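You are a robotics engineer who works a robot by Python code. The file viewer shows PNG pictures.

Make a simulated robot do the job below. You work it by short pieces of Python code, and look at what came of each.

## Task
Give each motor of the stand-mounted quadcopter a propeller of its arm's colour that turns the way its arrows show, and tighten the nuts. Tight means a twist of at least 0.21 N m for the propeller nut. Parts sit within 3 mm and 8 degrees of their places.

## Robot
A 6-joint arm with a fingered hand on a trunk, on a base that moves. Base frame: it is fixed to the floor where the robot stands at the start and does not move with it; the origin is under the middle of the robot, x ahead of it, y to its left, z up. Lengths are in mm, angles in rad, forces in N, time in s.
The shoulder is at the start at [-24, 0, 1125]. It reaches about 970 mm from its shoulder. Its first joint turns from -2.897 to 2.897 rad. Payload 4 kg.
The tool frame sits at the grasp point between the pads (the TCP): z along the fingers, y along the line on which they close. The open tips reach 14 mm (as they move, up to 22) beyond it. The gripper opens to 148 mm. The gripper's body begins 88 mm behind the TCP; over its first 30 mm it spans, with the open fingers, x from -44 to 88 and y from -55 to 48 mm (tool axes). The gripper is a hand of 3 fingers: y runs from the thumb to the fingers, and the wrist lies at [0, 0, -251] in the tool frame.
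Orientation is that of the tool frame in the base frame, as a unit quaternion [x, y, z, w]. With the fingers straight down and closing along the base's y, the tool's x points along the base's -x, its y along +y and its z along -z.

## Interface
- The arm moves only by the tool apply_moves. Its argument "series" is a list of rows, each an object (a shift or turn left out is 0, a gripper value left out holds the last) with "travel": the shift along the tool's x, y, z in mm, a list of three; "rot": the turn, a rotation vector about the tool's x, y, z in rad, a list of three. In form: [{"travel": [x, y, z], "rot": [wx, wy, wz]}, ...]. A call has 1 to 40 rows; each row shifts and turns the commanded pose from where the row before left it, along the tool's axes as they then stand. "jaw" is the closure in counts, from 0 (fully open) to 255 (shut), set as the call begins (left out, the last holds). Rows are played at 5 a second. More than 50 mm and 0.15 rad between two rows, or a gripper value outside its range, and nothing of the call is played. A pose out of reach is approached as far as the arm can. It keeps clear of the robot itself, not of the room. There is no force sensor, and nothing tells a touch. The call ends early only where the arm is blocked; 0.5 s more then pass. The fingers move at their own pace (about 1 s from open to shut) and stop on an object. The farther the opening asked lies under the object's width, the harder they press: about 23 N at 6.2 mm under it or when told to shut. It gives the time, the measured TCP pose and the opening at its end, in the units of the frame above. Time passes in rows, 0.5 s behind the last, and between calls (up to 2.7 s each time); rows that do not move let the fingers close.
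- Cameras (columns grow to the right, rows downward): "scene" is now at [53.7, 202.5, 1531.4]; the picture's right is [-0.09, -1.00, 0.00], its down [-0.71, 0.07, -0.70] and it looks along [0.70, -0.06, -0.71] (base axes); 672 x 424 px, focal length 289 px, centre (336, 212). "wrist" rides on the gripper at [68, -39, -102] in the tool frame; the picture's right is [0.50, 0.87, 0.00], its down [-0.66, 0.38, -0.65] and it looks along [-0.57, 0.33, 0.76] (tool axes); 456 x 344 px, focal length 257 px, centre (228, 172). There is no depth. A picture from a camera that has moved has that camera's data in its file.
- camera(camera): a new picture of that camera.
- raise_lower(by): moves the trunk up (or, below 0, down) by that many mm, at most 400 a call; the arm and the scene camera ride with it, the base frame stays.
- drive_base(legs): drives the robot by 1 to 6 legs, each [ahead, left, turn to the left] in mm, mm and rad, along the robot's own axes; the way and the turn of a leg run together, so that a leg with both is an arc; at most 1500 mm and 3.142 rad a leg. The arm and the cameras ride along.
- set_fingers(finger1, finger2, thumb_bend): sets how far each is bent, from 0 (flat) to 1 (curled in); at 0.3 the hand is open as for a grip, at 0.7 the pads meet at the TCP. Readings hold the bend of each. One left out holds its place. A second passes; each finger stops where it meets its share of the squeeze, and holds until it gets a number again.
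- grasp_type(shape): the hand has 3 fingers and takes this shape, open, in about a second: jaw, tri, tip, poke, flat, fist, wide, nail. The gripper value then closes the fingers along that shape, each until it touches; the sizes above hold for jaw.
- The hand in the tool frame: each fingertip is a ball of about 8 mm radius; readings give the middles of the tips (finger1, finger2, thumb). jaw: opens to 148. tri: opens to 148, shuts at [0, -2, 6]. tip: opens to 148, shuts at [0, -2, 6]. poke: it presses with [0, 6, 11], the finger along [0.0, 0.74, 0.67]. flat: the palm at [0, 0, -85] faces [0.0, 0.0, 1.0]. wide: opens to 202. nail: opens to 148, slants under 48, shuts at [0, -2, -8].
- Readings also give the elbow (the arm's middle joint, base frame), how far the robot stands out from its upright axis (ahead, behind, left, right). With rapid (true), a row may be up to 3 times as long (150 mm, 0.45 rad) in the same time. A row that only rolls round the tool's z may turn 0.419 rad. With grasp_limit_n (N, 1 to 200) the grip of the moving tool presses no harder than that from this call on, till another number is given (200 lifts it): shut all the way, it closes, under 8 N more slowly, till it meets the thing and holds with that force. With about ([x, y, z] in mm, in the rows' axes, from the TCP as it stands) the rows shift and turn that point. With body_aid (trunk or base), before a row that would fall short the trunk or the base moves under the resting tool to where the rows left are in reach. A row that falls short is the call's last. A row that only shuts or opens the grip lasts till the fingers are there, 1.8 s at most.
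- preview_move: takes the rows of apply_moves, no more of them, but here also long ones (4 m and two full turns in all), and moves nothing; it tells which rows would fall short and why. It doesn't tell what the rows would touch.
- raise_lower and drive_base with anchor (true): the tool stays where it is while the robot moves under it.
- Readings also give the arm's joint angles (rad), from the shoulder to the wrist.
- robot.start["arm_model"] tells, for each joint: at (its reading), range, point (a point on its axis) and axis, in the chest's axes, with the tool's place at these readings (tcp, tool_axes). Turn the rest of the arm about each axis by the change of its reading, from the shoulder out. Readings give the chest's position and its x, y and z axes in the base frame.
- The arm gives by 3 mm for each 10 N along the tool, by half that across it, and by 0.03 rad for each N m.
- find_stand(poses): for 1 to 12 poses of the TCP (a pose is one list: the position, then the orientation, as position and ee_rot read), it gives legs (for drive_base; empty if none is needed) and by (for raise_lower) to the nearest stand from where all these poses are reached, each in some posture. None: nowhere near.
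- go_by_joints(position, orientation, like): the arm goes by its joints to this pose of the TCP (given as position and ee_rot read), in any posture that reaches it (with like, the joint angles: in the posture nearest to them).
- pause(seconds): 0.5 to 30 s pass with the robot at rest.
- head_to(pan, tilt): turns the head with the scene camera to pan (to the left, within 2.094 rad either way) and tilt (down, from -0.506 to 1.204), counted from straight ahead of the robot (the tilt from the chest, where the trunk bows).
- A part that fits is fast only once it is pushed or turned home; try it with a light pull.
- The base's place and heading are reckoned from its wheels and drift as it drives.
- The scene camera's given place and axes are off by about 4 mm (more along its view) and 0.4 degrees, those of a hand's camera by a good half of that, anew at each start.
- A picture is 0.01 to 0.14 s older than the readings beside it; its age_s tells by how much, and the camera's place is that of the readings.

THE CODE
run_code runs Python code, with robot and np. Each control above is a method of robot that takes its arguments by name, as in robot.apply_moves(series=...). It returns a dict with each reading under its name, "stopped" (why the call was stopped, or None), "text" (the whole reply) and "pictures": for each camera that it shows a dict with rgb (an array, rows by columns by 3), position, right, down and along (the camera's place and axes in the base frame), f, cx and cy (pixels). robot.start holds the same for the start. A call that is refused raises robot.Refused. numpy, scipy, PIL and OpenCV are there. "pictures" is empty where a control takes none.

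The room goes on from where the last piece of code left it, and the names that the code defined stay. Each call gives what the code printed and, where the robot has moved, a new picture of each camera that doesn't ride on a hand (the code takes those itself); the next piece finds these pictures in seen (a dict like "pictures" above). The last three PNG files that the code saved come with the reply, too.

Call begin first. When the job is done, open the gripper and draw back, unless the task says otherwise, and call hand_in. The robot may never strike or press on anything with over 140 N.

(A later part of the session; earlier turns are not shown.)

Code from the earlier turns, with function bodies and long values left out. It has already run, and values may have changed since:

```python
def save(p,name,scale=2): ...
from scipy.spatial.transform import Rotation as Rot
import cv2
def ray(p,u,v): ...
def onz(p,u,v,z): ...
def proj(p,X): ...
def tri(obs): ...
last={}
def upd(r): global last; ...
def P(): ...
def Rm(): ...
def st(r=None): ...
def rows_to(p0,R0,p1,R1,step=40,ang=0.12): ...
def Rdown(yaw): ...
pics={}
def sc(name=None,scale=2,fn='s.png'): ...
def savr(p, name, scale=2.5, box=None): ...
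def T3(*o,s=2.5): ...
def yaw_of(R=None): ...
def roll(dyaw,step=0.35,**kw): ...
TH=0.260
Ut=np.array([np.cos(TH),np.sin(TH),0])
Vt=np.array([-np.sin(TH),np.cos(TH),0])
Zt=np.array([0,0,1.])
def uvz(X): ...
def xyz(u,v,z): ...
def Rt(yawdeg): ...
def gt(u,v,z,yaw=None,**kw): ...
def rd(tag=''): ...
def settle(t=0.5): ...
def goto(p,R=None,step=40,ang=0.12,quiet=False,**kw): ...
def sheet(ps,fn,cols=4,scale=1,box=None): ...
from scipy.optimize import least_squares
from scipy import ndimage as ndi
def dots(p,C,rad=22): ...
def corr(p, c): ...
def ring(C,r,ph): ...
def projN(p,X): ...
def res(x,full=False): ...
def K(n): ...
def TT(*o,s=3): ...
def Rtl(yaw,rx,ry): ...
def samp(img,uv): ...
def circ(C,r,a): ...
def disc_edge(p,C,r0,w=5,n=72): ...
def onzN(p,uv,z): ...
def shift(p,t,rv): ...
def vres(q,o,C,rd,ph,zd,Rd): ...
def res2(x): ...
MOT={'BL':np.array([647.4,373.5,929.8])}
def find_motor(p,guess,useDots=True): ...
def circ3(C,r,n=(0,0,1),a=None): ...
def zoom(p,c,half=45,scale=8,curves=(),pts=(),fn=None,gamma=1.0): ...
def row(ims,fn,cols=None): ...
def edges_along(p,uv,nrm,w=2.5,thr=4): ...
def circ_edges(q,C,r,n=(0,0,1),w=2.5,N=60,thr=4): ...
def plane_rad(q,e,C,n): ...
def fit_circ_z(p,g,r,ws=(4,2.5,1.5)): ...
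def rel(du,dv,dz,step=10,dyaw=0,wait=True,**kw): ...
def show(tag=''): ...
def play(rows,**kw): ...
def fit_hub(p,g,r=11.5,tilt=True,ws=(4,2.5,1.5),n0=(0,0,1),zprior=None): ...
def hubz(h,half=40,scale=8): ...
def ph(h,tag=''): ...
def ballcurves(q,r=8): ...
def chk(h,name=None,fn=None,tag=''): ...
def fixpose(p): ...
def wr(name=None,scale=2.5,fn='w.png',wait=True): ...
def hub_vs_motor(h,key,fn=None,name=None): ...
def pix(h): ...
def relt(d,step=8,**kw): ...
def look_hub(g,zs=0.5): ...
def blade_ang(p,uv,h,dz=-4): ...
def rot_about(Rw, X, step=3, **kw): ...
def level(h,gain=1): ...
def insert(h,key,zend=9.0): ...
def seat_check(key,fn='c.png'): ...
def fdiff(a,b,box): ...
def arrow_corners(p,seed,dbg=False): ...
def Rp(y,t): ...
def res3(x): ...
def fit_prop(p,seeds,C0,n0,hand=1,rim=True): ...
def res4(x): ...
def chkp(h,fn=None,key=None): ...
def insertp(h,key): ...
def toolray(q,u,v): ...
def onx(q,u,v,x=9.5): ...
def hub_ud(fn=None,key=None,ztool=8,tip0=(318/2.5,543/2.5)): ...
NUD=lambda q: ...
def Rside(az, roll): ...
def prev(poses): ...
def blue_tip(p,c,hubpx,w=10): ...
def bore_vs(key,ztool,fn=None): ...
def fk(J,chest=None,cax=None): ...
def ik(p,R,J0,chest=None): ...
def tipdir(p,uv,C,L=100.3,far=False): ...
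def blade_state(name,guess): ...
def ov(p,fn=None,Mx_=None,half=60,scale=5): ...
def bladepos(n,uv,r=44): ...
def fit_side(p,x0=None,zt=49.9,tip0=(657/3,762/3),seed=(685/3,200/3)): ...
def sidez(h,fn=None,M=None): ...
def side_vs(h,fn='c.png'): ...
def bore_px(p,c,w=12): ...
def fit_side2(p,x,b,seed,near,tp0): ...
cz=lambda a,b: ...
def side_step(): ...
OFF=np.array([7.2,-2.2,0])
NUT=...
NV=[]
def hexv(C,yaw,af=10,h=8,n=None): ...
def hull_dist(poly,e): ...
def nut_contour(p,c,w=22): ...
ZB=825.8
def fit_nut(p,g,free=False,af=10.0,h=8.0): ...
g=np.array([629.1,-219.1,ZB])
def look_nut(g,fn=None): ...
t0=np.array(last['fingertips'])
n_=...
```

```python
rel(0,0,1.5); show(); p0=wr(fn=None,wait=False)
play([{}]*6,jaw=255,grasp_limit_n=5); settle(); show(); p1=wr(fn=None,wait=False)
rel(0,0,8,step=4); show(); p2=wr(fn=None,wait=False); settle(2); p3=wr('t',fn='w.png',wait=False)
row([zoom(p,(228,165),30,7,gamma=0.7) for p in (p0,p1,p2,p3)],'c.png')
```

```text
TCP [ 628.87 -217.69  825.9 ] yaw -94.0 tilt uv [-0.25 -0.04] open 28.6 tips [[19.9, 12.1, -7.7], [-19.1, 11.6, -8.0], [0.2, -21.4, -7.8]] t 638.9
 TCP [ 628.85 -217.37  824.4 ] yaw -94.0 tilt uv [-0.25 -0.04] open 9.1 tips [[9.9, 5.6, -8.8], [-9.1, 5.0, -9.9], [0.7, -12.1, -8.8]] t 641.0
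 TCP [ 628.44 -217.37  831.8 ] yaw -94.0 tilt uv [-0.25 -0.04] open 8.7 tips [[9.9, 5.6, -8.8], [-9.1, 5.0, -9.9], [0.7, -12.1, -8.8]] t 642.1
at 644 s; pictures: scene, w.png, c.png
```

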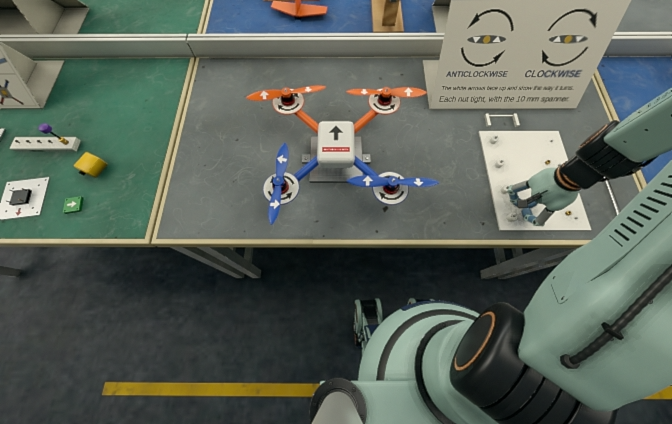

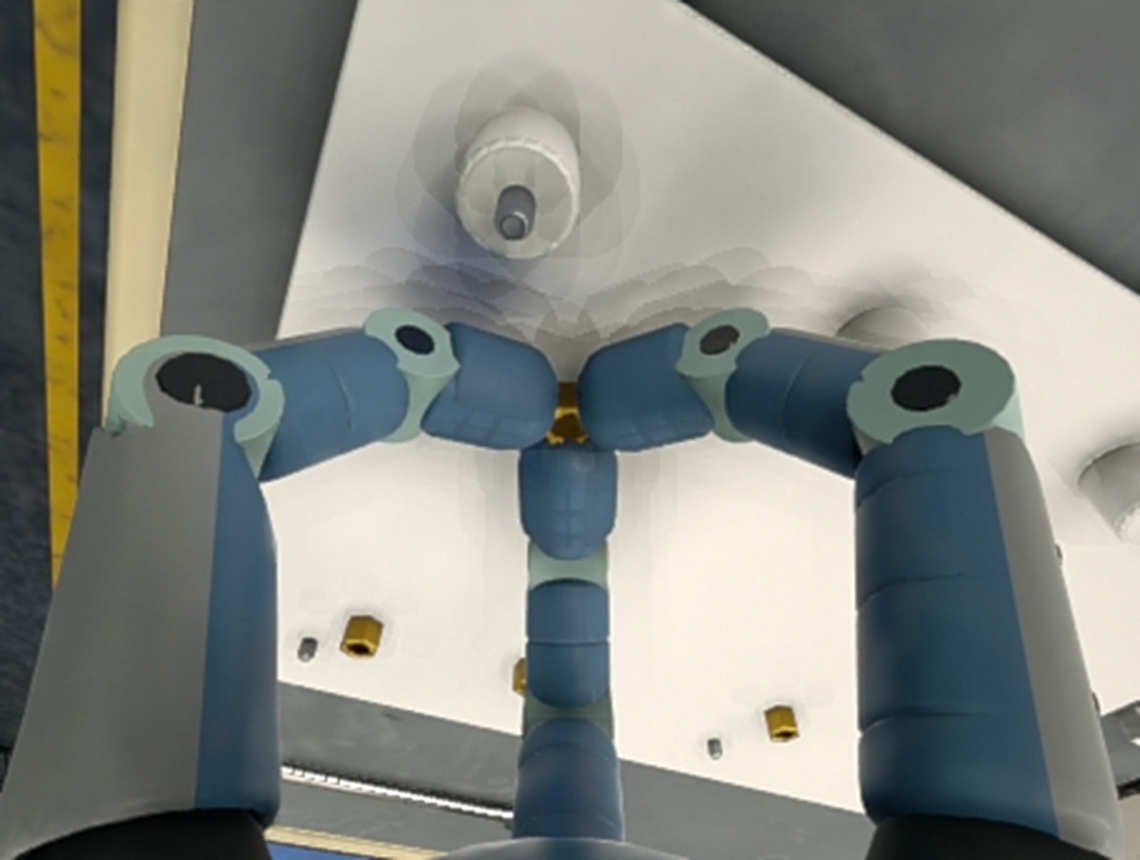

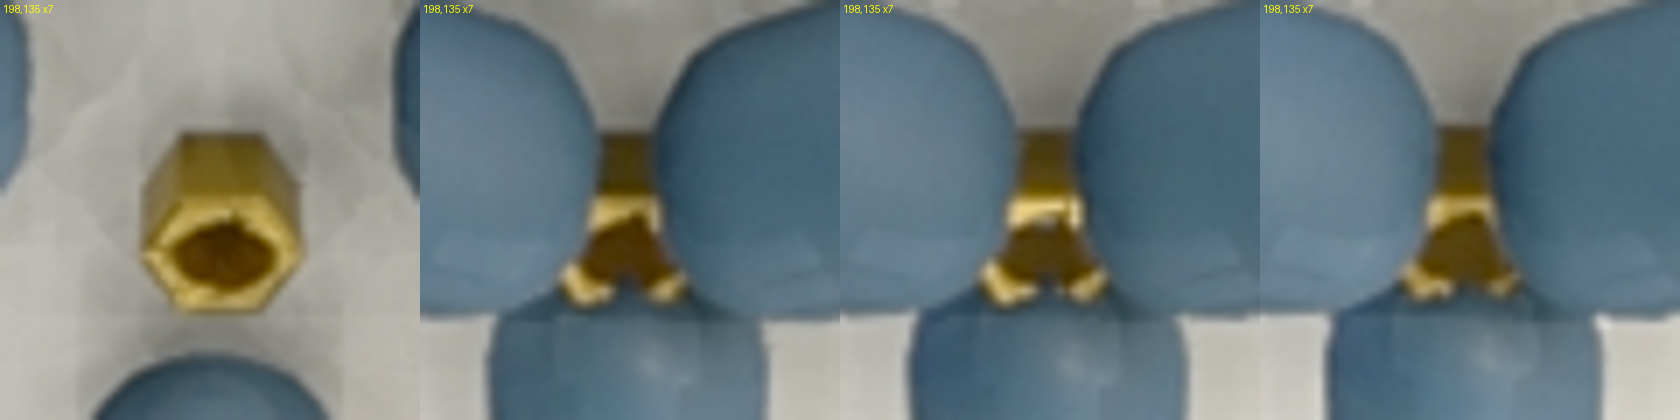

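```python
def nut_profile(p,x=None):
    img=p['rgb'].astype(float); 
    y=(img[...,0]-img[...,2]); col=y[140:190,225:230].mean(1)
    top=np.argmax(col>15); fr=(15-col[top-1])/(col[top]-col[top-1]); return 140+top-0.5+fr
ps=[p1,p2,p3]
for i in range(4):
    settle(2); ps.append(wr(fn=None,wait=False))
print([round(nut_profile(p),2) for p in ps]); show()
row([zoom(p,(228,165),25,5,gamma=0.7) for p in ps],'c.png')
```

```text
[np.float64(153.84), np.float64(153.19), np.float64(152.74), np.float64(152.73), np.float64(152.76), np.float64(152.76), np.float64(152.85)]
 TCP [ 628.42 -217.46  831.8 ] yaw -94.0 tilt uv [-0.25 -0.04] open 8.2 tips [[9.5, 5.2, -8.8], [-9.6, 4.7, -8.6], [0.7, -12.1, -8.8]] t 652.1
at 652 s; pictures: scene, c.png
```

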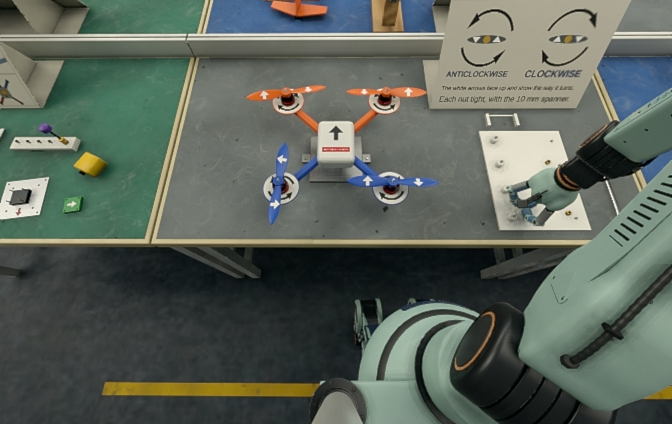

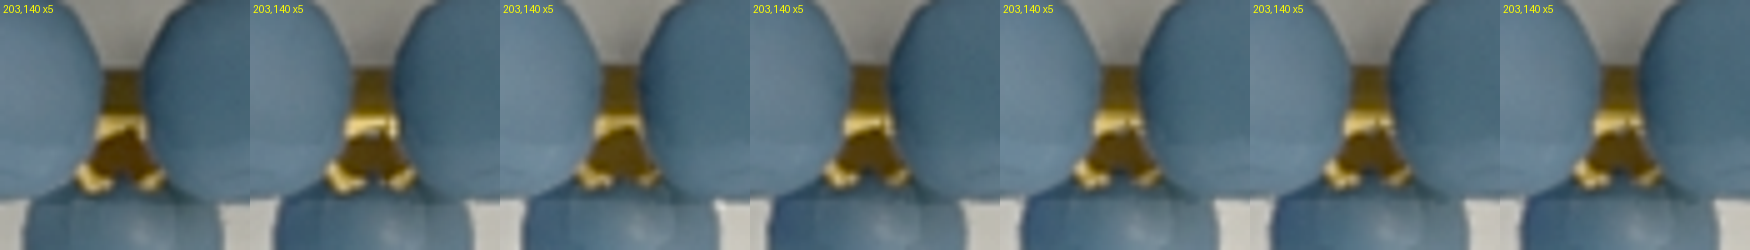

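```python
def nut_in_hand(p,zb):
    q=K(p); img=p['rgb'].astype(float); y=np.clip(img[...,0]-img[...,2],0,None); top=nut_profile(p)
    r0=int(top)+2; w=y[r0+14:r0+24,212:244].sum(0); w=np.clip(w-0.1*w.max(),0,None); xc=212+0.5+(w*np.arange(32)).sum()/w.sum()
    o,d=toolray(q,xc,top); X=o+d*(zb-o[2])/d[2]; return X-5*np.array([0.866,-0.5,0]),xc,top
for zb in (-0.5,0,0.5,1): print(zb,nut_in_hand(p1,zb),nut_in_hand(ps[-1],zb)[0])
print(np.mean([p['tips'].mean(0) for p in ps],0))
rel(0,0,24,step=8); rel(0,0,135,step=15); rel(MOT['BR'][0]-uvz(P())[0],MOT['BR'][1]-uvz(P())[1],0,step=20,dyaw=60); rel(0,0,0,dyaw=100); rel(0,0,-22); p=wr('t',2.5,'w.png'); show(); print(last['joint angles'],nut_in_hand(p,0.3),find_motor(p,MOT['BR']))
```

```text
-0.5 (array([-0.49, -1.81, -0.5 ]), np.float64(226.15980472885542), np.float64(153.84285714285716)) [-0.14 -2.41 -0.5 ]
0 (array([-0.82, -1.63, -0.  ]), np.float64(226.15980472885542), np.float64(153.84285714285716)) [-0.46 -2.23  0.  ]
0.5 (array([-1.14, -1.44,  0.5 ]), np.float64(226.15980472885542), np.float64(153.84285714285716)) [-0.79 -2.04  0.5 ]
1 (array([-1.47, -1.26,  1.  ]), np.float64(226.15980472885542), np.float64(153.84285714285716)) [-1.11 -1.86  1.  ]
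[ 0.32 -0.66 -8.83]
 TCP [651.21 121.06 971.1 ] yaw 66.0 tilt uv [-0.22 -0.61] open 8.2 tips [[9.5, 5.2, -8.8], [-9.6, 4.7, -8.6], [0.7, -12.1, -8.8]] t 667.3
[-0.267, 0.103, 0.0, 2.292, -0.079, 0.623, -2.402] (array([-3.41,  1.19,  0.3 ]), np.float64(228.46453125), np.float64(159.34615384615384)) (array([651.07, 120.71, 930.76]), 39, 0, np.float64(0.1656244257355913))
at 667 s; pictures: scene, w.png
```

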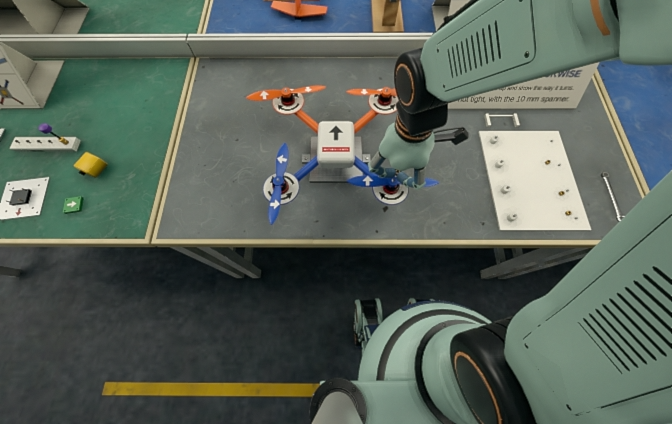

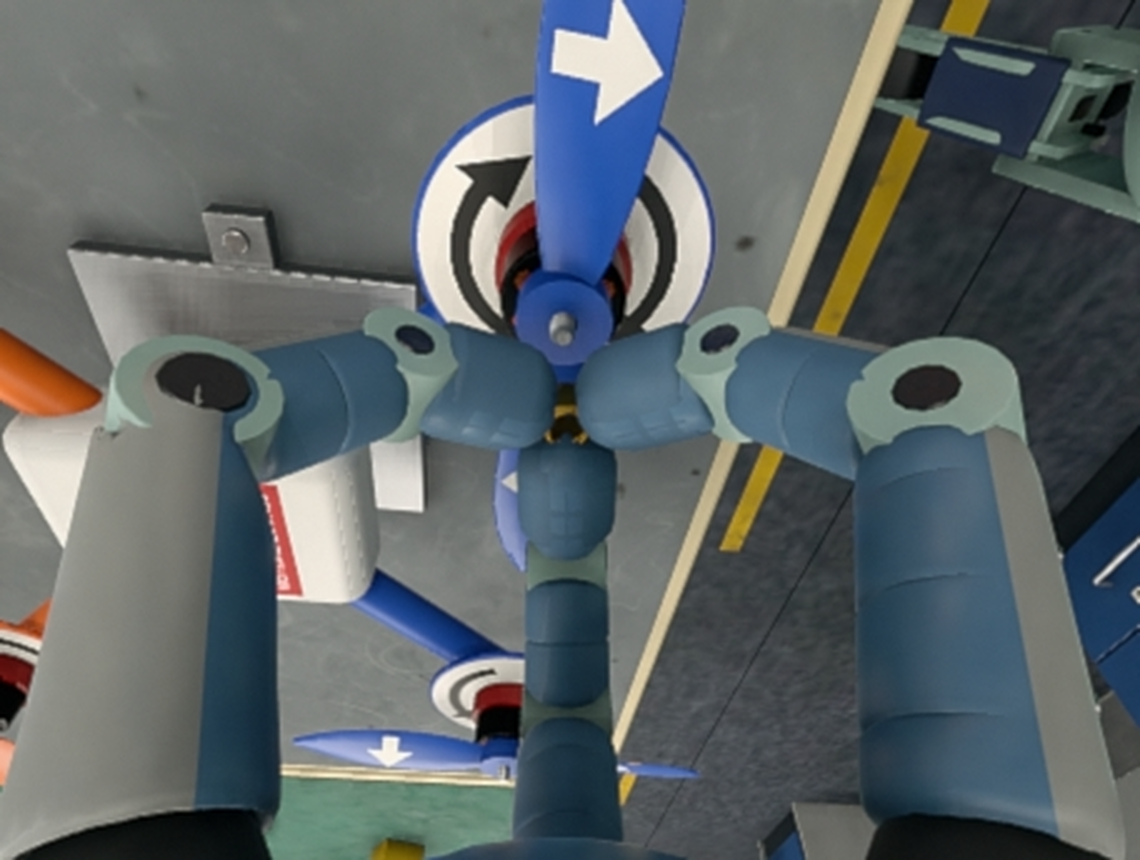

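```python
def nut_from_px(p,xc,top,zb):
    o,d=toolray(K(p),xc,top); X=o+d*(zb-o[2])/d[2]; return X-5*np.array([0.866,-0.5,0])
NT=nut_from_px(ps[-1],227.0,152.8,0.3); print(NT)
def nut_vs(key,fn=None,tag=''):
    p=wr('t',fn=fn,wait=False); M,ne,nd,m=find_motor(p,MOT[key]); d=uvz(p['tcp']+p['R']@NT)-M; zt=p['R'][:,2]
    print(tag,'nut-motor',d,'yaw %.1f'%np.degrees(yaw_of(p['R'])-TH),'tilt',np.degrees([zt@Ut,zt@Vt]),ne,'%.2f'%m,'open',last['opening']); return d
def nz(p=None,half=30,scale=8): return zoom(pics['t'] if p is None else p,(228,158),half,scale,gamma=0.7)
goto(P(),Rt(66),quiet=True)
d=nut_vs('BR'); ims=[nz()]
for zt in (22,16.5):
    rel(-d[0],-d[1],zt-d[2],step=4); d=nut_vs('BR'); ims.append(nz())
row(ims,'c.png')
```

```text
[-0.25 -1.48  0.3 ]
 nut-motor [-1.33  0.06 40.04] yaw 66.0 tilt [-0.03 -0.17] 41 0.11 open 8.2
 nut-motor [-0.35 -0.01 21.7 ] yaw 66.0 tilt [-0.14 -0.08] 31 0.10 open 8.2
 nut-motor [-0.19  0.01 16.22] yaw 66.1 tilt [ 0.04 -0.09] 28 0.09 open 8.2
at 672 s; pictures: scene, c.png
```

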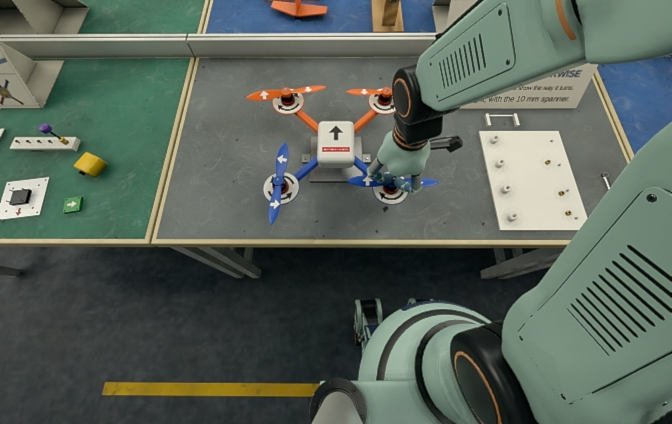

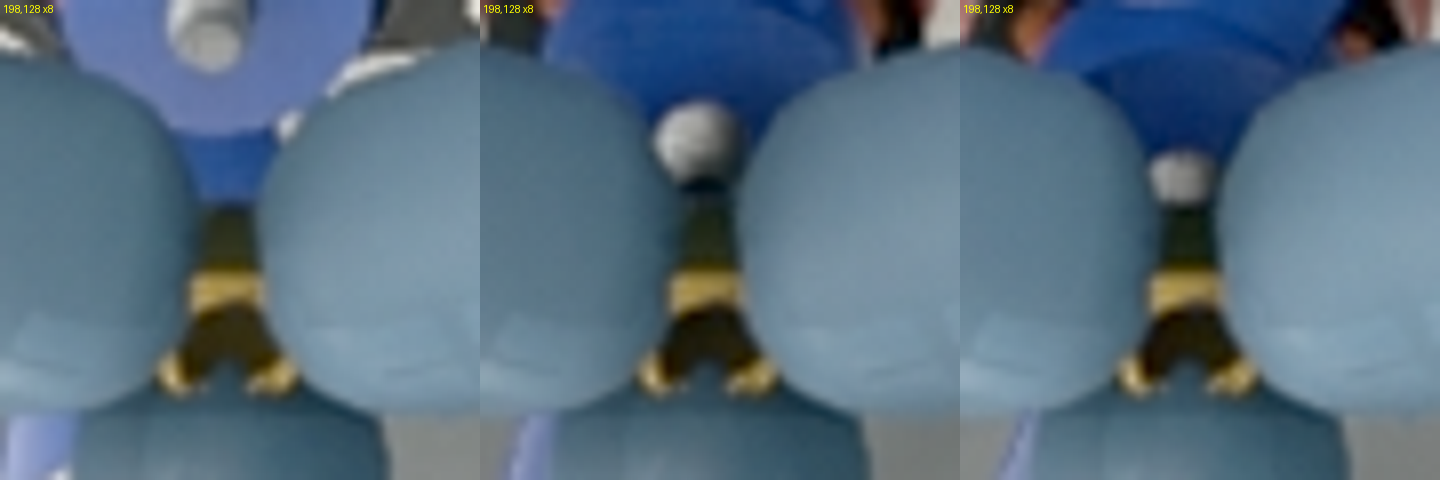

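```python
ims=[]
for i in range(4):
    rel(0,0,-1); d=nut_vs('BR'); ims.append(nz(scale=7)); print('    ',last['fingertips'])
row(ims,'c.png')
```

```text
nut-motor [ 0.18  0.18 15.27] yaw 65.9 tilt [-0.1  -0.19] 29 0.08 open 7.6
     [[10.0, 5.9, -9.8], [-9.6, 5.2, -8.0], [0.2, -10.0, -8.8]]
 nut-motor [ 0.46  0.29 14.02] yaw 66.0 tilt [-0.11 -0.08] 28 0.12 open 7.5
     [[10.5, 5.7, -9.1], [-8.6, 4.3, -8.8], [0.2, -10.0, -8.8]]
 nut-motor [ 0.4   0.4  13.49] yaw 66.0 tilt [-0.09 -0.08] 28 0.07 open 7.9
     [[10.5, 5.7, -9.1], [-9.0, 5.0, -8.7], [0.1, -11.4, -9.1]]
 nut-motor [ 0.49 -0.07 12.95] yaw 66.0 tilt [-0.02 -0.17] 27 0.09 open 7.9
     [[8.9, 6.5, -9.6], [-10.2, 5.9, -9.6], [-0.4, -10.6, -8.9]]
at 676 s; pictures: scene, c.png
```

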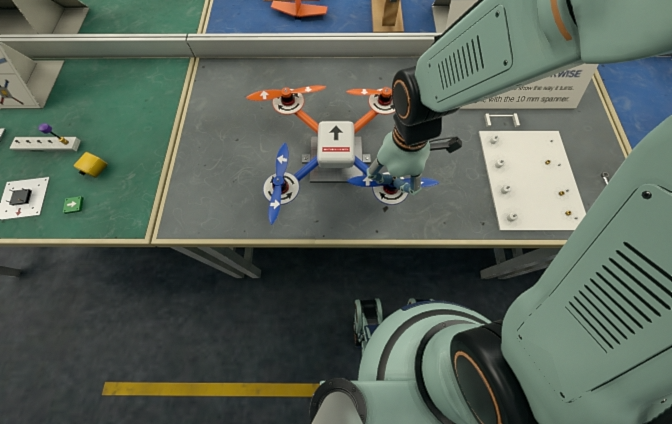

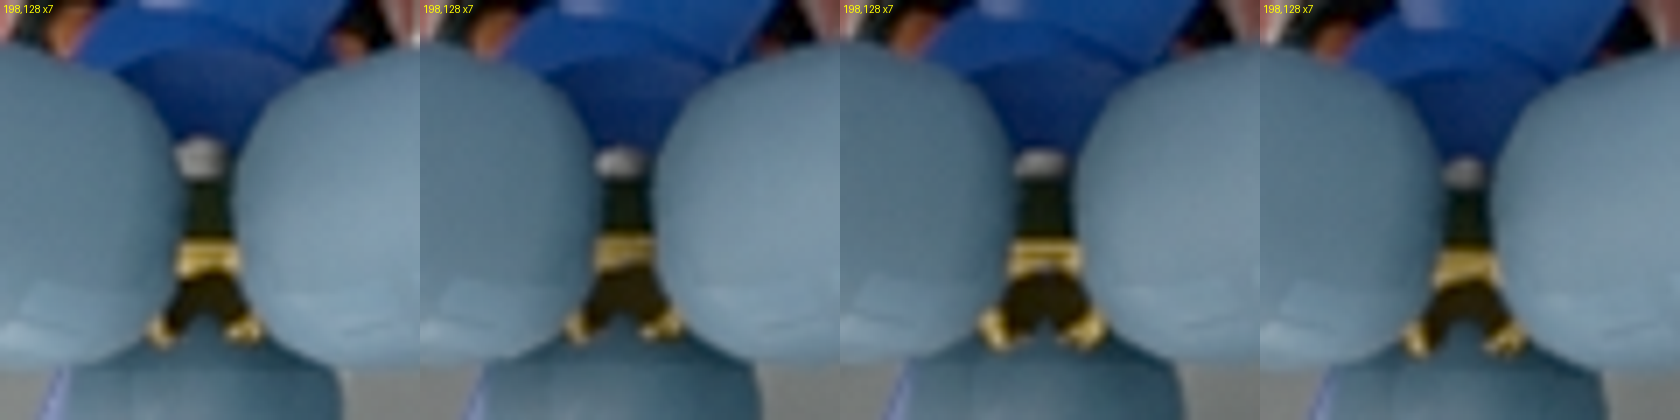

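```python
def turn(deg,feed=0.0,about=None,stepdeg=12,**kw):
    n=int(np.ceil(abs(deg)/stepdeg)); a=[float(x) for x in (NT if about is None else about)]
    r=play([{'rot':[0,0,float(np.radians(deg)/n)],'travel':[0,0,float(feed/n)]}]*n,about=a,**kw); settle(); return r
ims=[]
for i in range(5):
    turn(60,1/6); d=nut_vs('BR'); ims.append(nz(scale=6)); print('    ',last['fingertips'],last['joint angles'][-1])
row(ims,'c.png')
```

```text
nut-motor [ 0.62  0.28 13.11] yaw 6.0 tilt [0.21 0.07] 26 0.09 open 8.0
     [[9.6, 4.9, -9.0], [-8.8, 4.2, -9.1], [0.1, -12.0, -9.1]] -1.368
 nut-motor [ 0.9  -0.31 13.16] yaw -54.4 tilt [0.1  0.22] 29 0.14 open 8.1
     [[10.6, 5.9, -8.9], [-8.8, 4.2, -9.1], [0.1, -12.0, -9.1]] -0.33
 nut-motor [ 1.18 -0.62 12.84] yaw -114.5 tilt [ 0.11 -0.21] 28 0.11 open 8.4
     [[8.9, 5.0, -8.8], [-9.8, 4.0, -9.4], [0.1, -12.0, -9.1]] 0.735
 nut-motor [ 0.68 -1.37 12.9 ] yaw -174.3 tilt [ 0.19 -0.08] 31 0.10 open 8.0
     [[9.5, 3.7, -9.7], [-9.8, 4.0, -9.4], [0.2, -13.0, -8.0]] 1.775
 nut-motor [ 0.05 -0.77 12.99] yaw 125.4 tilt [-0.06  0.08] 31 0.10 open 8.0
     [[8.5, 4.7, -9.3], [-9.7, 4.7, -7.0], [-0.2, -12.1, -8.8]] 2.819
at 685 s; pictures: scene, c.png
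```

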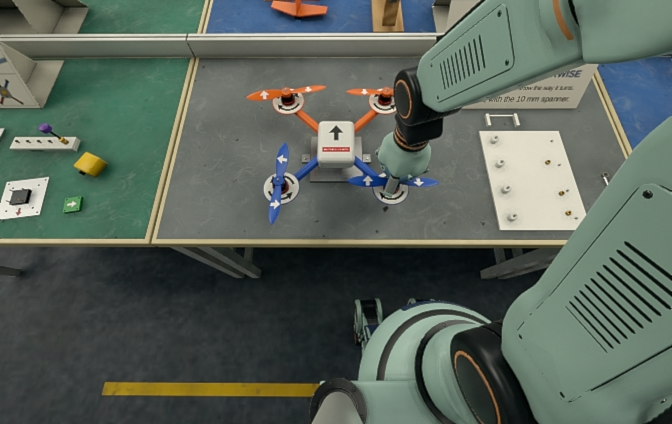

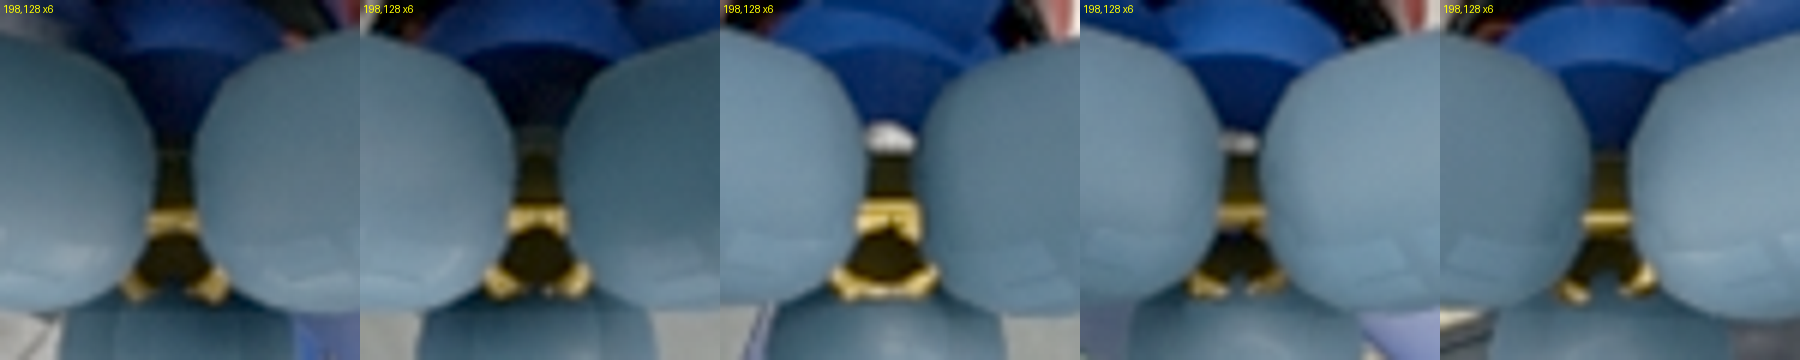

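```python
ims=[nz(scale=7)]
for i in range(3):
    rel(0,0,1.5); d=nut_vs('BR'); ims.append(nz(scale=7)); print('    ',last['fingertips'])
row(ims,'c.png')
```

```text
nut-motor [-0.02 -0.76 13.44] yaw 125.5 tilt [-0.09  0.08] 31 0.13 open 8.0
     [[8.5, 4.7, -9.3], [-9.7, 4.7, -7.0], [-0.2, -12.1, -8.8]]
 nut-motor [ 0.43 -0.86 14.76] yaw 125.5 tilt [-0.13 -0.02] 31 0.13 open 8.1
     [[8.5, 4.7, -9.3], [-9.7, 4.7, -7.0], [-0.2, -12.1, -8.8]]
 nut-motor [ 0.11 -0.5  17.19] yaw 125.6 tilt [-0.07  0.13] 32 0.08 open 8.1
     [[8.5, 4.7, -9.3], [-9.7, 5.1, -8.7], [0.2, -11.0, -8.7]]
at 688 s; pictures: scene, c.png
```

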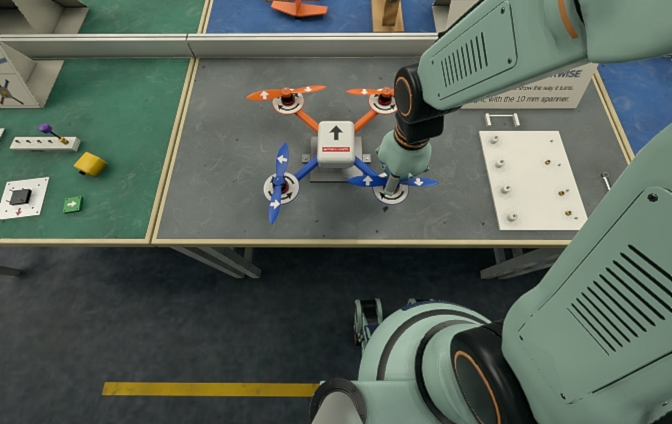

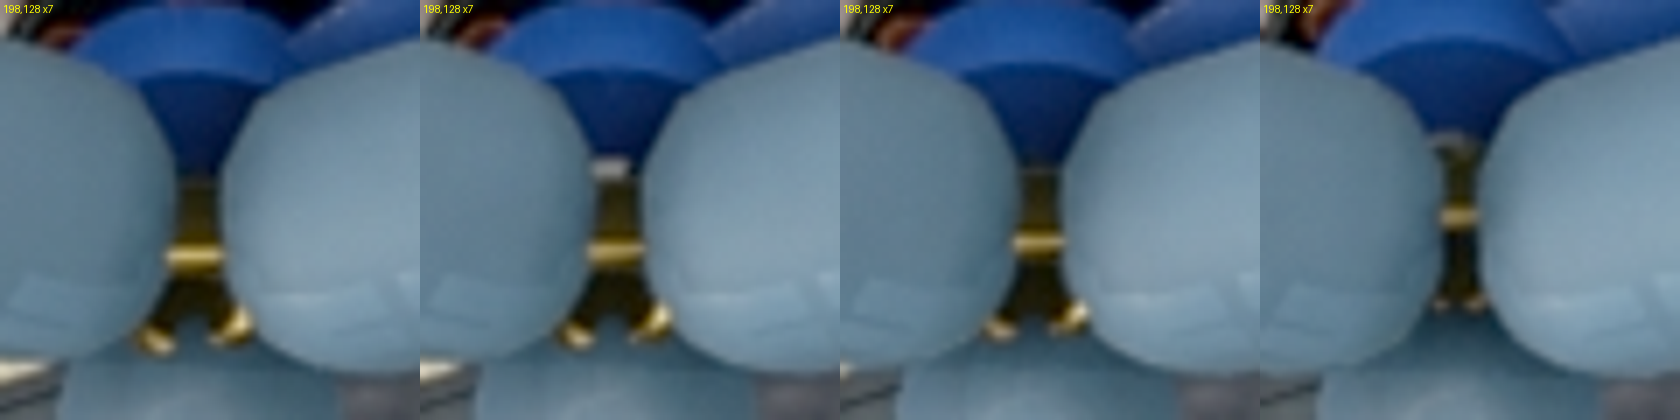

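```python
def seg_edges(q,A,B,n=5,w=1.5):
    a,b=projN(q,A),projN(q,B); t=(b-a)/np.linalg.norm(b-a); s=np.linspace(0.2,0.8,n); uv=a+s[:,None]*(b-a)
    e,ok=edges_along(q,uv,np.tile([t[1],-t[0]],(n,1)),w,5); return e[ok]
def brassness(col):
    R_,G_,B_=col[...,0],col[...,1],col[...,2]
    return np.clip((G_/(R_+8)-0.56)/0.12,0,1)*np.clip(((G_-B_)/(G_+12)-0.05)/0.2,0,1)
def nut_on(p,key,fn=None,M=None,zr=(7.5,16)):
    q=K(p); M=find_motor(p,MOT[key])[0] if M is None else M; X=xyz(*M)
    c=projN(q,X+[0,0,15]); x0,y0=int(c[0]-24),int(c[1]-24); s=4
    cr=cv2.resize(p['rgb'][y0:y0+48,x0:x0+48].astype(np.float32),None,fx=s,fy=s,interpolation=cv2.INTER_CUBIC); Bm=brassness(cr)-0.5
    def score(z,yw,du=0,dv=0):
        V=hexv(X+xyz(du,dv,z),np.radians(yw)); pts=(projN(q,V)-[x0,y0])*s-0.5; m=np.zeros(Bm.shape,np.uint8)
        cv2.fillConvexPoly(m,cv2.convexHull((pts*16).astype(np.int32)),255,cv2.LINE_AA,4)
        hole=(projN(q,circ3(X+xyz(du,dv,z+8),3.4))-[x0,y0])*s-0.5; m2=np.zeros(Bm.shape,np.uint8); cv2.fillConvexPoly(m2,(hole*16).astype(np.int32),255,cv2.LINE_AA,4)
        return (Bm*m*(1-m2/255.)).sum()/255
    best=max((score(z,y),z,y) for z in np.arange(zr[0],zr[1],0.5) for y in range(0,60,5)); z,y=best[1:]
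    du=dv=0
    for it in range(2):
        _,du,dv=max((score(z,y,du+a,dv+b),du+a,dv+b) for a,b in [(k*q['right']@Ut,k*q['right']@Vt) for k in np.arange(-0.4,0.41,0.1)])
        _,z,y=max((score(zz,yy,du,dv),zz,yy) for zz in z+np.arange(-0.5,0.51,0.1) for yy in y+np.arange(-6,6.1,1))
    V=projN(q,hexv(X+xyz(du,dv,z),np.radians(y)))
    im=zoom(q,c,24,10,curves=[V[[0,1,2,3,4,5,0]],V[[6,7,8,9,10,11,6]]],gamma=0.8,fn=fn)
    return dict(z=z,yaw=y%60,M=M,im=im,off=(round(du,2),round(dv,2)),q=q)
play([{}]*4,jaw=200); rel(0,0,8); ims=[]
for i in range(3):
    p=wr('t',fn=None,wait=False); r=nut_on(p,'BR'); ims.append(r['im']); print('z',r['z'],'yaw',r['yaw'],r['off'],'hand yaw',np.degrees(yaw_of()-TH))
    if i<2: turn(-140,0,stepdeg=20)
row(ims,'c.png')
```

```text
z 14.4 yaw 9.0 (np.float64(0.08), np.float64(0.18)) hand yaw 125.84172902570438
z 13.9 yaw 29.0 (np.float64(0.27), np.float64(0.13)) hand yaw -94.1852738875635
z 13.6 yaw 43.0 (np.float64(0.29), np.float64(-0.07)) hand yaw 46.18533392898836
at 696 s; pictures: scene, c.png
```

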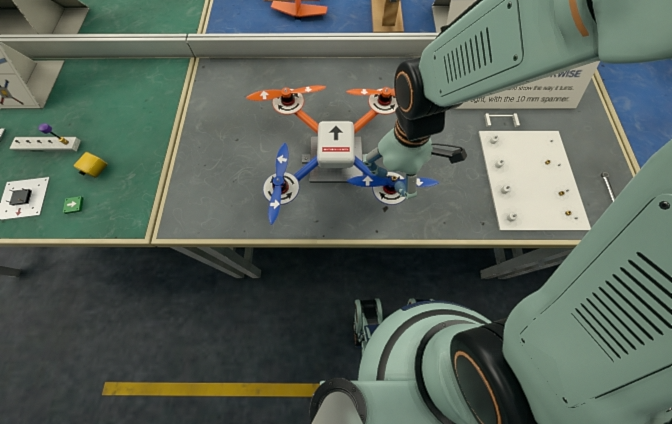

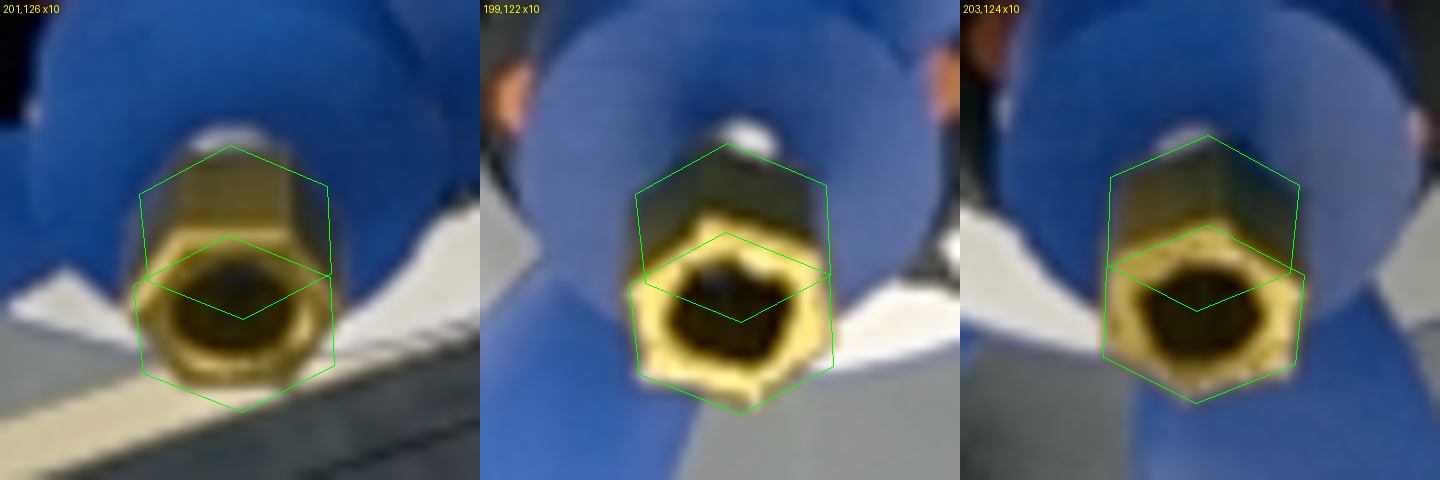

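```python
def nut_on(p,key,fn=None,M=None,zr=(7.5,15)):
    q=K(p); M=find_motor(p,MOT[key])[0] if M is None else M; X=xyz(*M)
    c=projN(q,X+[0,0,15]); x0,y0=int(c[0]-28),int(c[1]-28); s=4
    cr=np.sqrt(np.clip(cv2.resize(p['rgb'][y0:y0+56,x0:x0+56].astype(np.float32),None,fx=s,fy=s,interpolation=cv2.INTER_CUBIC),0,255))
    gx=cv2.Sobel(cr,cv2.CV_32F,1,0,ksize=5); gy=cv2.Sobel(cr,cv2.CV_32F,0,1,ksize=5)
    Sxx,Sxy,Syy=(gx*gx).sum(-1),(gx*gy).sum(-1),(gy*gy).sum(-1); ss=np.linspace(0.12,0.88,9)[:,None]
    def score(z,yw,du=0,dv=0):
        C=X+xyz(du,dv,z); V=hexv(C,np.radians(yw)); pts=(projN(q,V)-[x0,y0])*s-0.5
        mid=(V[:6]+np.roll(V[:6],-1,0))/2-C; vis=((q['position']-C-mid)*mid).sum(1)>0
        segs=[(6+i,6+(i+1)%6) for i in range(6)]+[(i,(i+1)%6) for i in range(6) if vis[i]]+[(i,i+6) for i in range(6) if vis[i]!=vis[i-1]]
        A=pts[[a for a,b in segs]];B=pts[[b for a,b in segs]]; t=B-A; L=np.linalg.norm(t,axis=1); nx,ny=t[:,1]/L,-t[:,0]/L
        U=A[None]+ss[...,None]*t[None]; co=[U[...,1],U[...,0]]
        a,b,c_=[ndi.map_coordinates(S_,co,order=1,mode='nearest') for S_ in (Sxx,Sxy,Syy)]
        gn=a*nx*nx+2*b*nx*ny+c_*ny*ny; gt_=a+c_-gn
        v=np.sqrt(np.clip(np.sqrt(np.clip(gn,0,None))-1.5*np.sqrt(np.clip(gt_,0,None)),0,None))
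        return (v.mean(0)*L).sum()/L.sum()
    _,z,y=max((score(z,y),z,y) for z in np.arange(zr[0],zr[1],0.5) for y in range(0,60,4)); du=dv=0
    for it in range(2):
        _,du,dv=max((score(z,y,du+a,dv+b),du+a,dv+b) for a,b in [(k*q['right']@Ut,k*q['right']@Vt) for k in np.arange(-0.3,0.31,0.1)])
        sc_,z,y=max((score(zz,yy,du,dv),zz,yy) for zz in z+np.arange(-0.4,0.41,0.1) for yy in y+np.arange(-4,4.1,1))
    V=projN(q,hexv(X+xyz(du,dv,z),np.radians(y)))
    im=zoom(q,c,24,9,curves=[V[[0,1,2,3,4,5,0]],V[[6,7,8,9,10,11,6]]],gamma=0.8,fn=fn)
    print('nut z %.1f yaw %.0f'%(z,y%60),'off',np.round([du,dv],2),'score %.1f'%sc_,'hand yaw %.1f'%np.degrees(yaw_of(p['R'])-TH))
    return dict(z=z,yaw=y%60,M=M,im=im,q=q)
ims=[]
for i in range(3):
    p=wr('t',fn=None,wait=False); r=nut_on(p,'BR'); ims.append(r['im'])
    if i<2: turn(-15,0,stepdeg=20)
row(ims,'c.png')
```

```text
nut z 13.6 yaw 38 off [ 0.29 -0.07] score 8.3 hand yaw 46.0
nut z 13.6 yaw 37 off [0.4  0.01] score 7.5 hand yaw 60.9
nut z 13.3 yaw 38 off [0.58 0.16] score 8.0 hand yaw 75.7
at 698 s; pictures: scene, c.png
```

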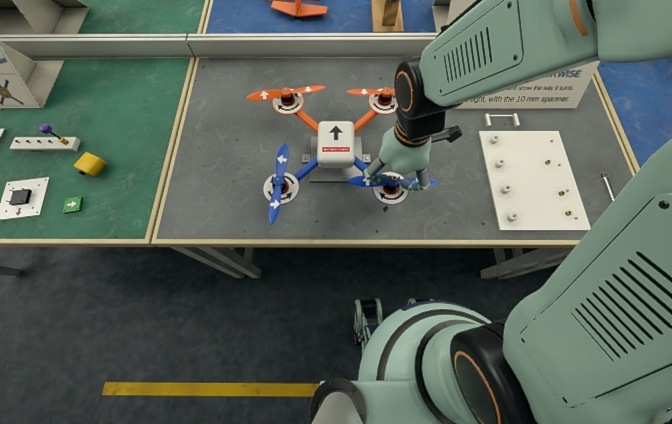

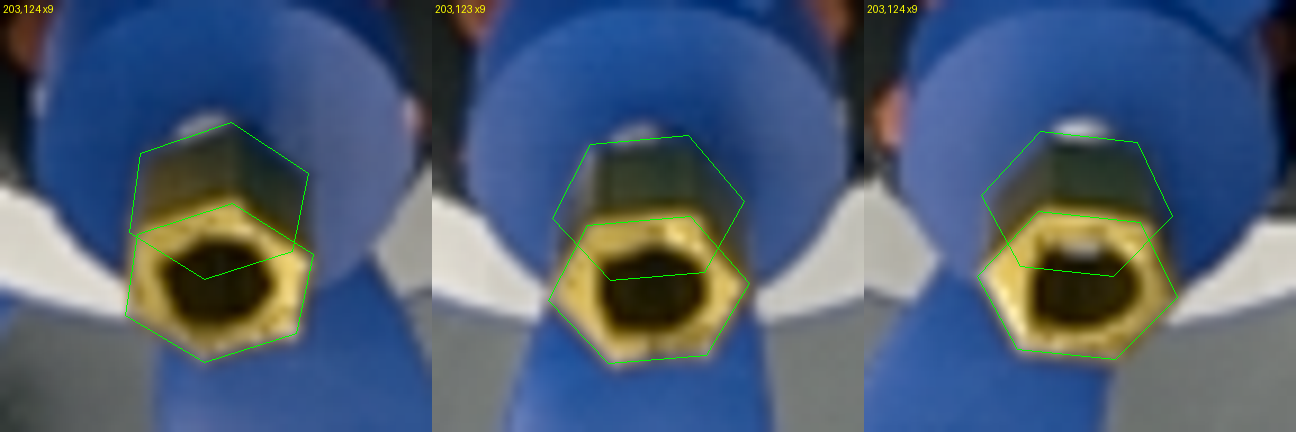

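```python
AB=np.array([0,-0.8,0.3]); NTg=np.array([-0.25,-1.3,0.3])
def J7(): return last['joint angles'][-1]
def hyaw(): return np.degrees(yaw_of()-TH)
def wind_to(nut_yaw,lim=-2.88):
    room=np.degrees(J7()-lim)            # degrees of anticlockwise (yaw up) left
    y=hyaw()+room; y-= (y+90-nut_yaw)%60
    dy=y-hyaw()
    if abs(dy)>0.5: turn(-dy,0,AB,stepdeg=22)
def upright():
    R=Rm(); zt=R[:,2]
    if np.hypot(zt[0],zt[1])>0.008: rot_about(Rot.from_rotvec(np.cross(zt,-Zt)).as_matrix(),P())
def tool_vs(key,T):
    p=wr('t',fn=None,wait=False); M=find_motor(p,MOT[key])[0]; return uvz(p['tcp']+p['R']@T)-M
def stroke(key,r,force=8,maxdeg=330,lift=0.0):
    wind_to(r['yaw']); upright()
    d=tool_vs(key,NTg); rel(-d[0],-d[1],r['z']+lift+2.5-d[2],step=3)
    d=tool_vs(key,NTg); rel(-d[0],-d[1],r['z']+lift-d[2],step=3); d=tool_vs(key,NTg)
    play([{}]*3,jaw=255,grasp_limit_n=force); settle(); o=last['opening']; a=nz(wr(fn=None,wait=False),26,5)
    deg=min(maxdeg,np.degrees(2.88-J7())); turn(deg,min(deg/360,max(0,r['z']+lift-8.9)),AB); b=nz(wr(fn=None,wait=False),26,5)
    play([{}]*3,jaw=205); rel(0,0,8)
    r2=nut_on(wr('t',fn=None,wait=False),key); print('   at',d,'open',o,'turned %.0f'%deg,'expected yaw %.0f'%((r['yaw']-deg)%60))
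    r2['ims']=[a,b,r2['im'].resize((260,260))]; return r2
ims=[]
for i in range(3):
    r=stroke('BR',r); ims+=r['ims']
row(ims,'c.png',3)
```

```text
nut z 12.0 yaw 32 off [0.19 0.35] score 8.7 hand yaw 121.8
   at [ 0.54 -0.   13.02] open 6.9 turned 306 expected yaw 32
nut z 11.1 yaw 33 off [0.19 0.35] score 9.1 hand yaw 122.3
   at [-0.04 -0.61 11.32] open 6.6 turned 300 expected yaw 32
nut z 10.2 yaw 33 off [0.14 0.27] score 8.9 hand yaw 122.5
   at [ 0.18  0.25 11.44] open 7.4 turned 301 expected yaw 32
at 748 s; pictures: scene, c.png
```

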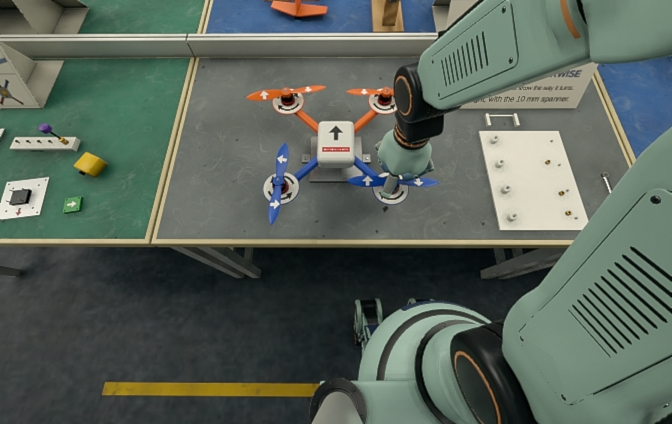

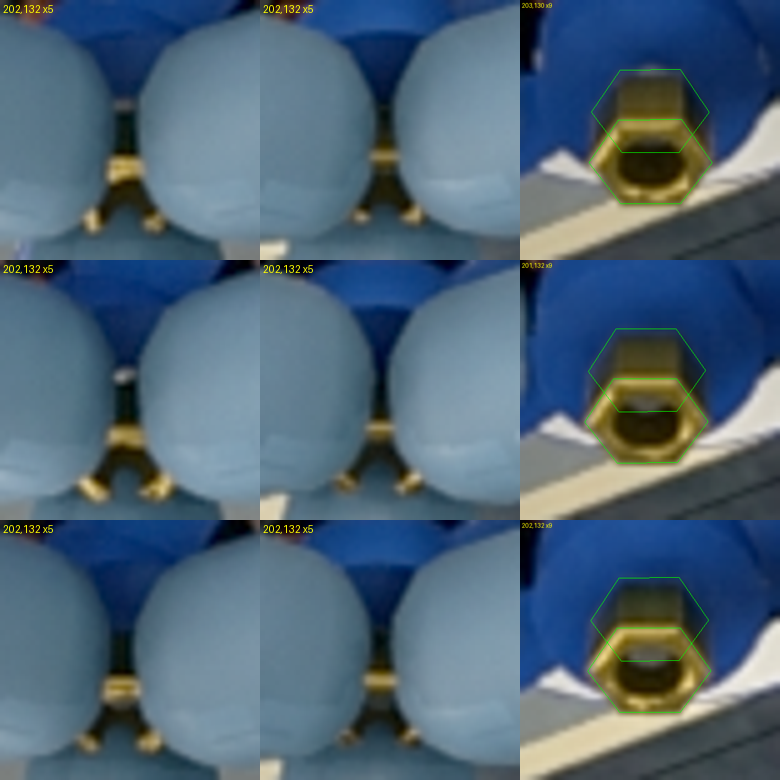

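```python
ims=[]
for i in range(2):
    r=stroke('BR',r); ims+=r['ims']
row(ims,'c.png',3); save(pics['t'],'w.png',2)
```

```text
nut z 9.5 yaw 34 off [0.19 0.35] score 8.4 hand yaw 122.2
   at [-0.26 -0.47 10.43] open 7.2 turned 301 expected yaw 32
nut z 8.8 yaw 2 off [0.09 0.18] score 8.8 hand yaw 122.4
   at [ 0.07 -0.19  9.74] open 6.7 turned 302 expected yaw 32
at 783 s; pictures: scene, c.png, w.png
```

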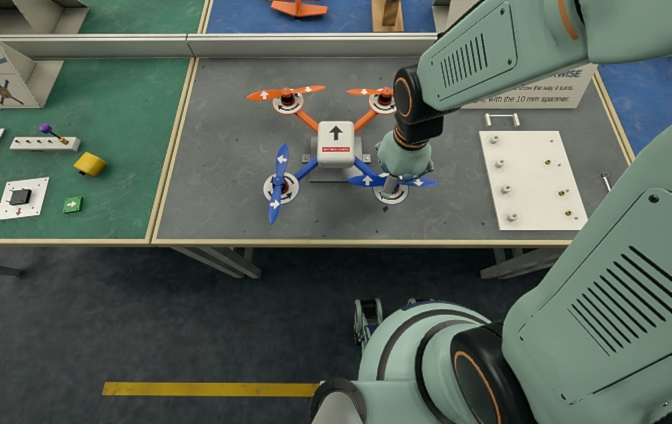

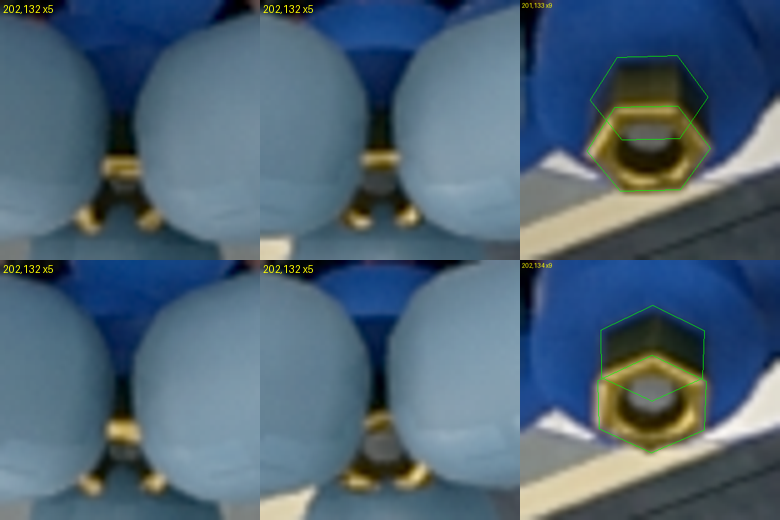

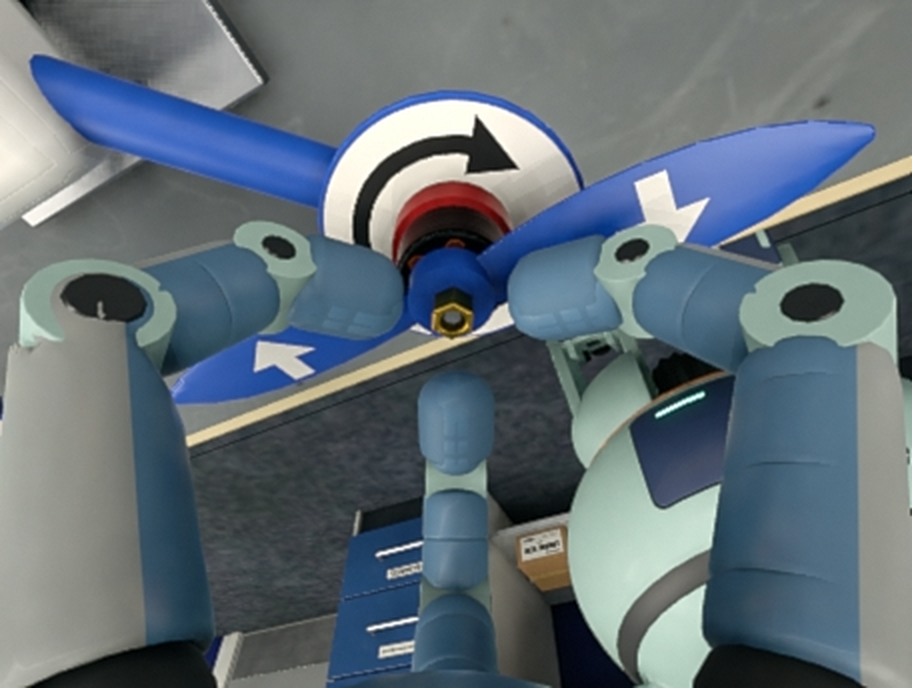

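```python
NS={'BR':r}
rel(0,0,60,step=20); turn(-150,0,AB,stepdeg=22)
gt(680,-200,1000,-90,quiet=True); play([{}]*3,jaw=120)
PIN={'n1':np.array([596.5,-338.5,831])+OFF,'n2':np.array([670.8,-339.7,831])+OFF,'n3':np.array([745,-340.3,831])+OFF}
NI={};ims=[]
for k in ('n1','n2','n3'):
    g=NUT[k]; gt(g[0],g[1],872,-90,quiet=True); res_=[]
    for dy in (0,-35,70):
        rel(0,0,0,dyaw=dy); p=wr(fn=None,wait=False); n_=fit_nut(p,g); res_.append(n_)
        if dy==0: q=K(p); ims.append(zoom(q,projN(q,xyz(*g)),45,6,curves=[projN(q,circ3(xyz(*PIN[k]),2)),projN(q,hexv(n_['C'],np.radians(n_['yaw']))[6:])]))
    ys=np.array([a['yaw'] for a in res_]); ym=np.degrees(np.angle(np.exp(6j*np.radians(ys)).mean()))/6%60
    NI[k]=dict(c=np.mean([a['uvz'] for a in res_],0),yaw=ym); dp=PIN[k]-NI[k]['c']
    print(k,NI[k],ys,[round(a['rms'],2) for a in res_],'pin dist %.1f dir %.0f'%(np.hypot(*dp[:2]),np.degrees(np.arctan2(dp[1],dp[0]))))
row(ims,'c.png')
```

```text
n1 {'c': array([ 612.45, -326.33,  825.8 ]), 'yaw': np.float64(58.895648828846895)} [59.65 59.08 57.96] [np.float64(0.5), np.float64(0.16), np.float64(0.27)] pin dist 16.8 dir -121
n2 {'c': array([ 666.42, -325.13,  825.8 ]), 'yaw': np.float64(59.9475961421624)} [ 0.68  0.16 59.  ] [np.float64(0.6), np.float64(0.17), np.float64(0.16)] pin dist 20.4 dir -55
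n3 {'c': array([ 756.58, -315.47,  825.8 ]), 'yaw': np.float64(45.61401110598098)} [46.28 44.63 45.93] [np.float64(0.45), np.float64(0.35), np.float64(0.15)] pin dist 27.4 dir -99
at 816 s; pictures: scene, c.png
```

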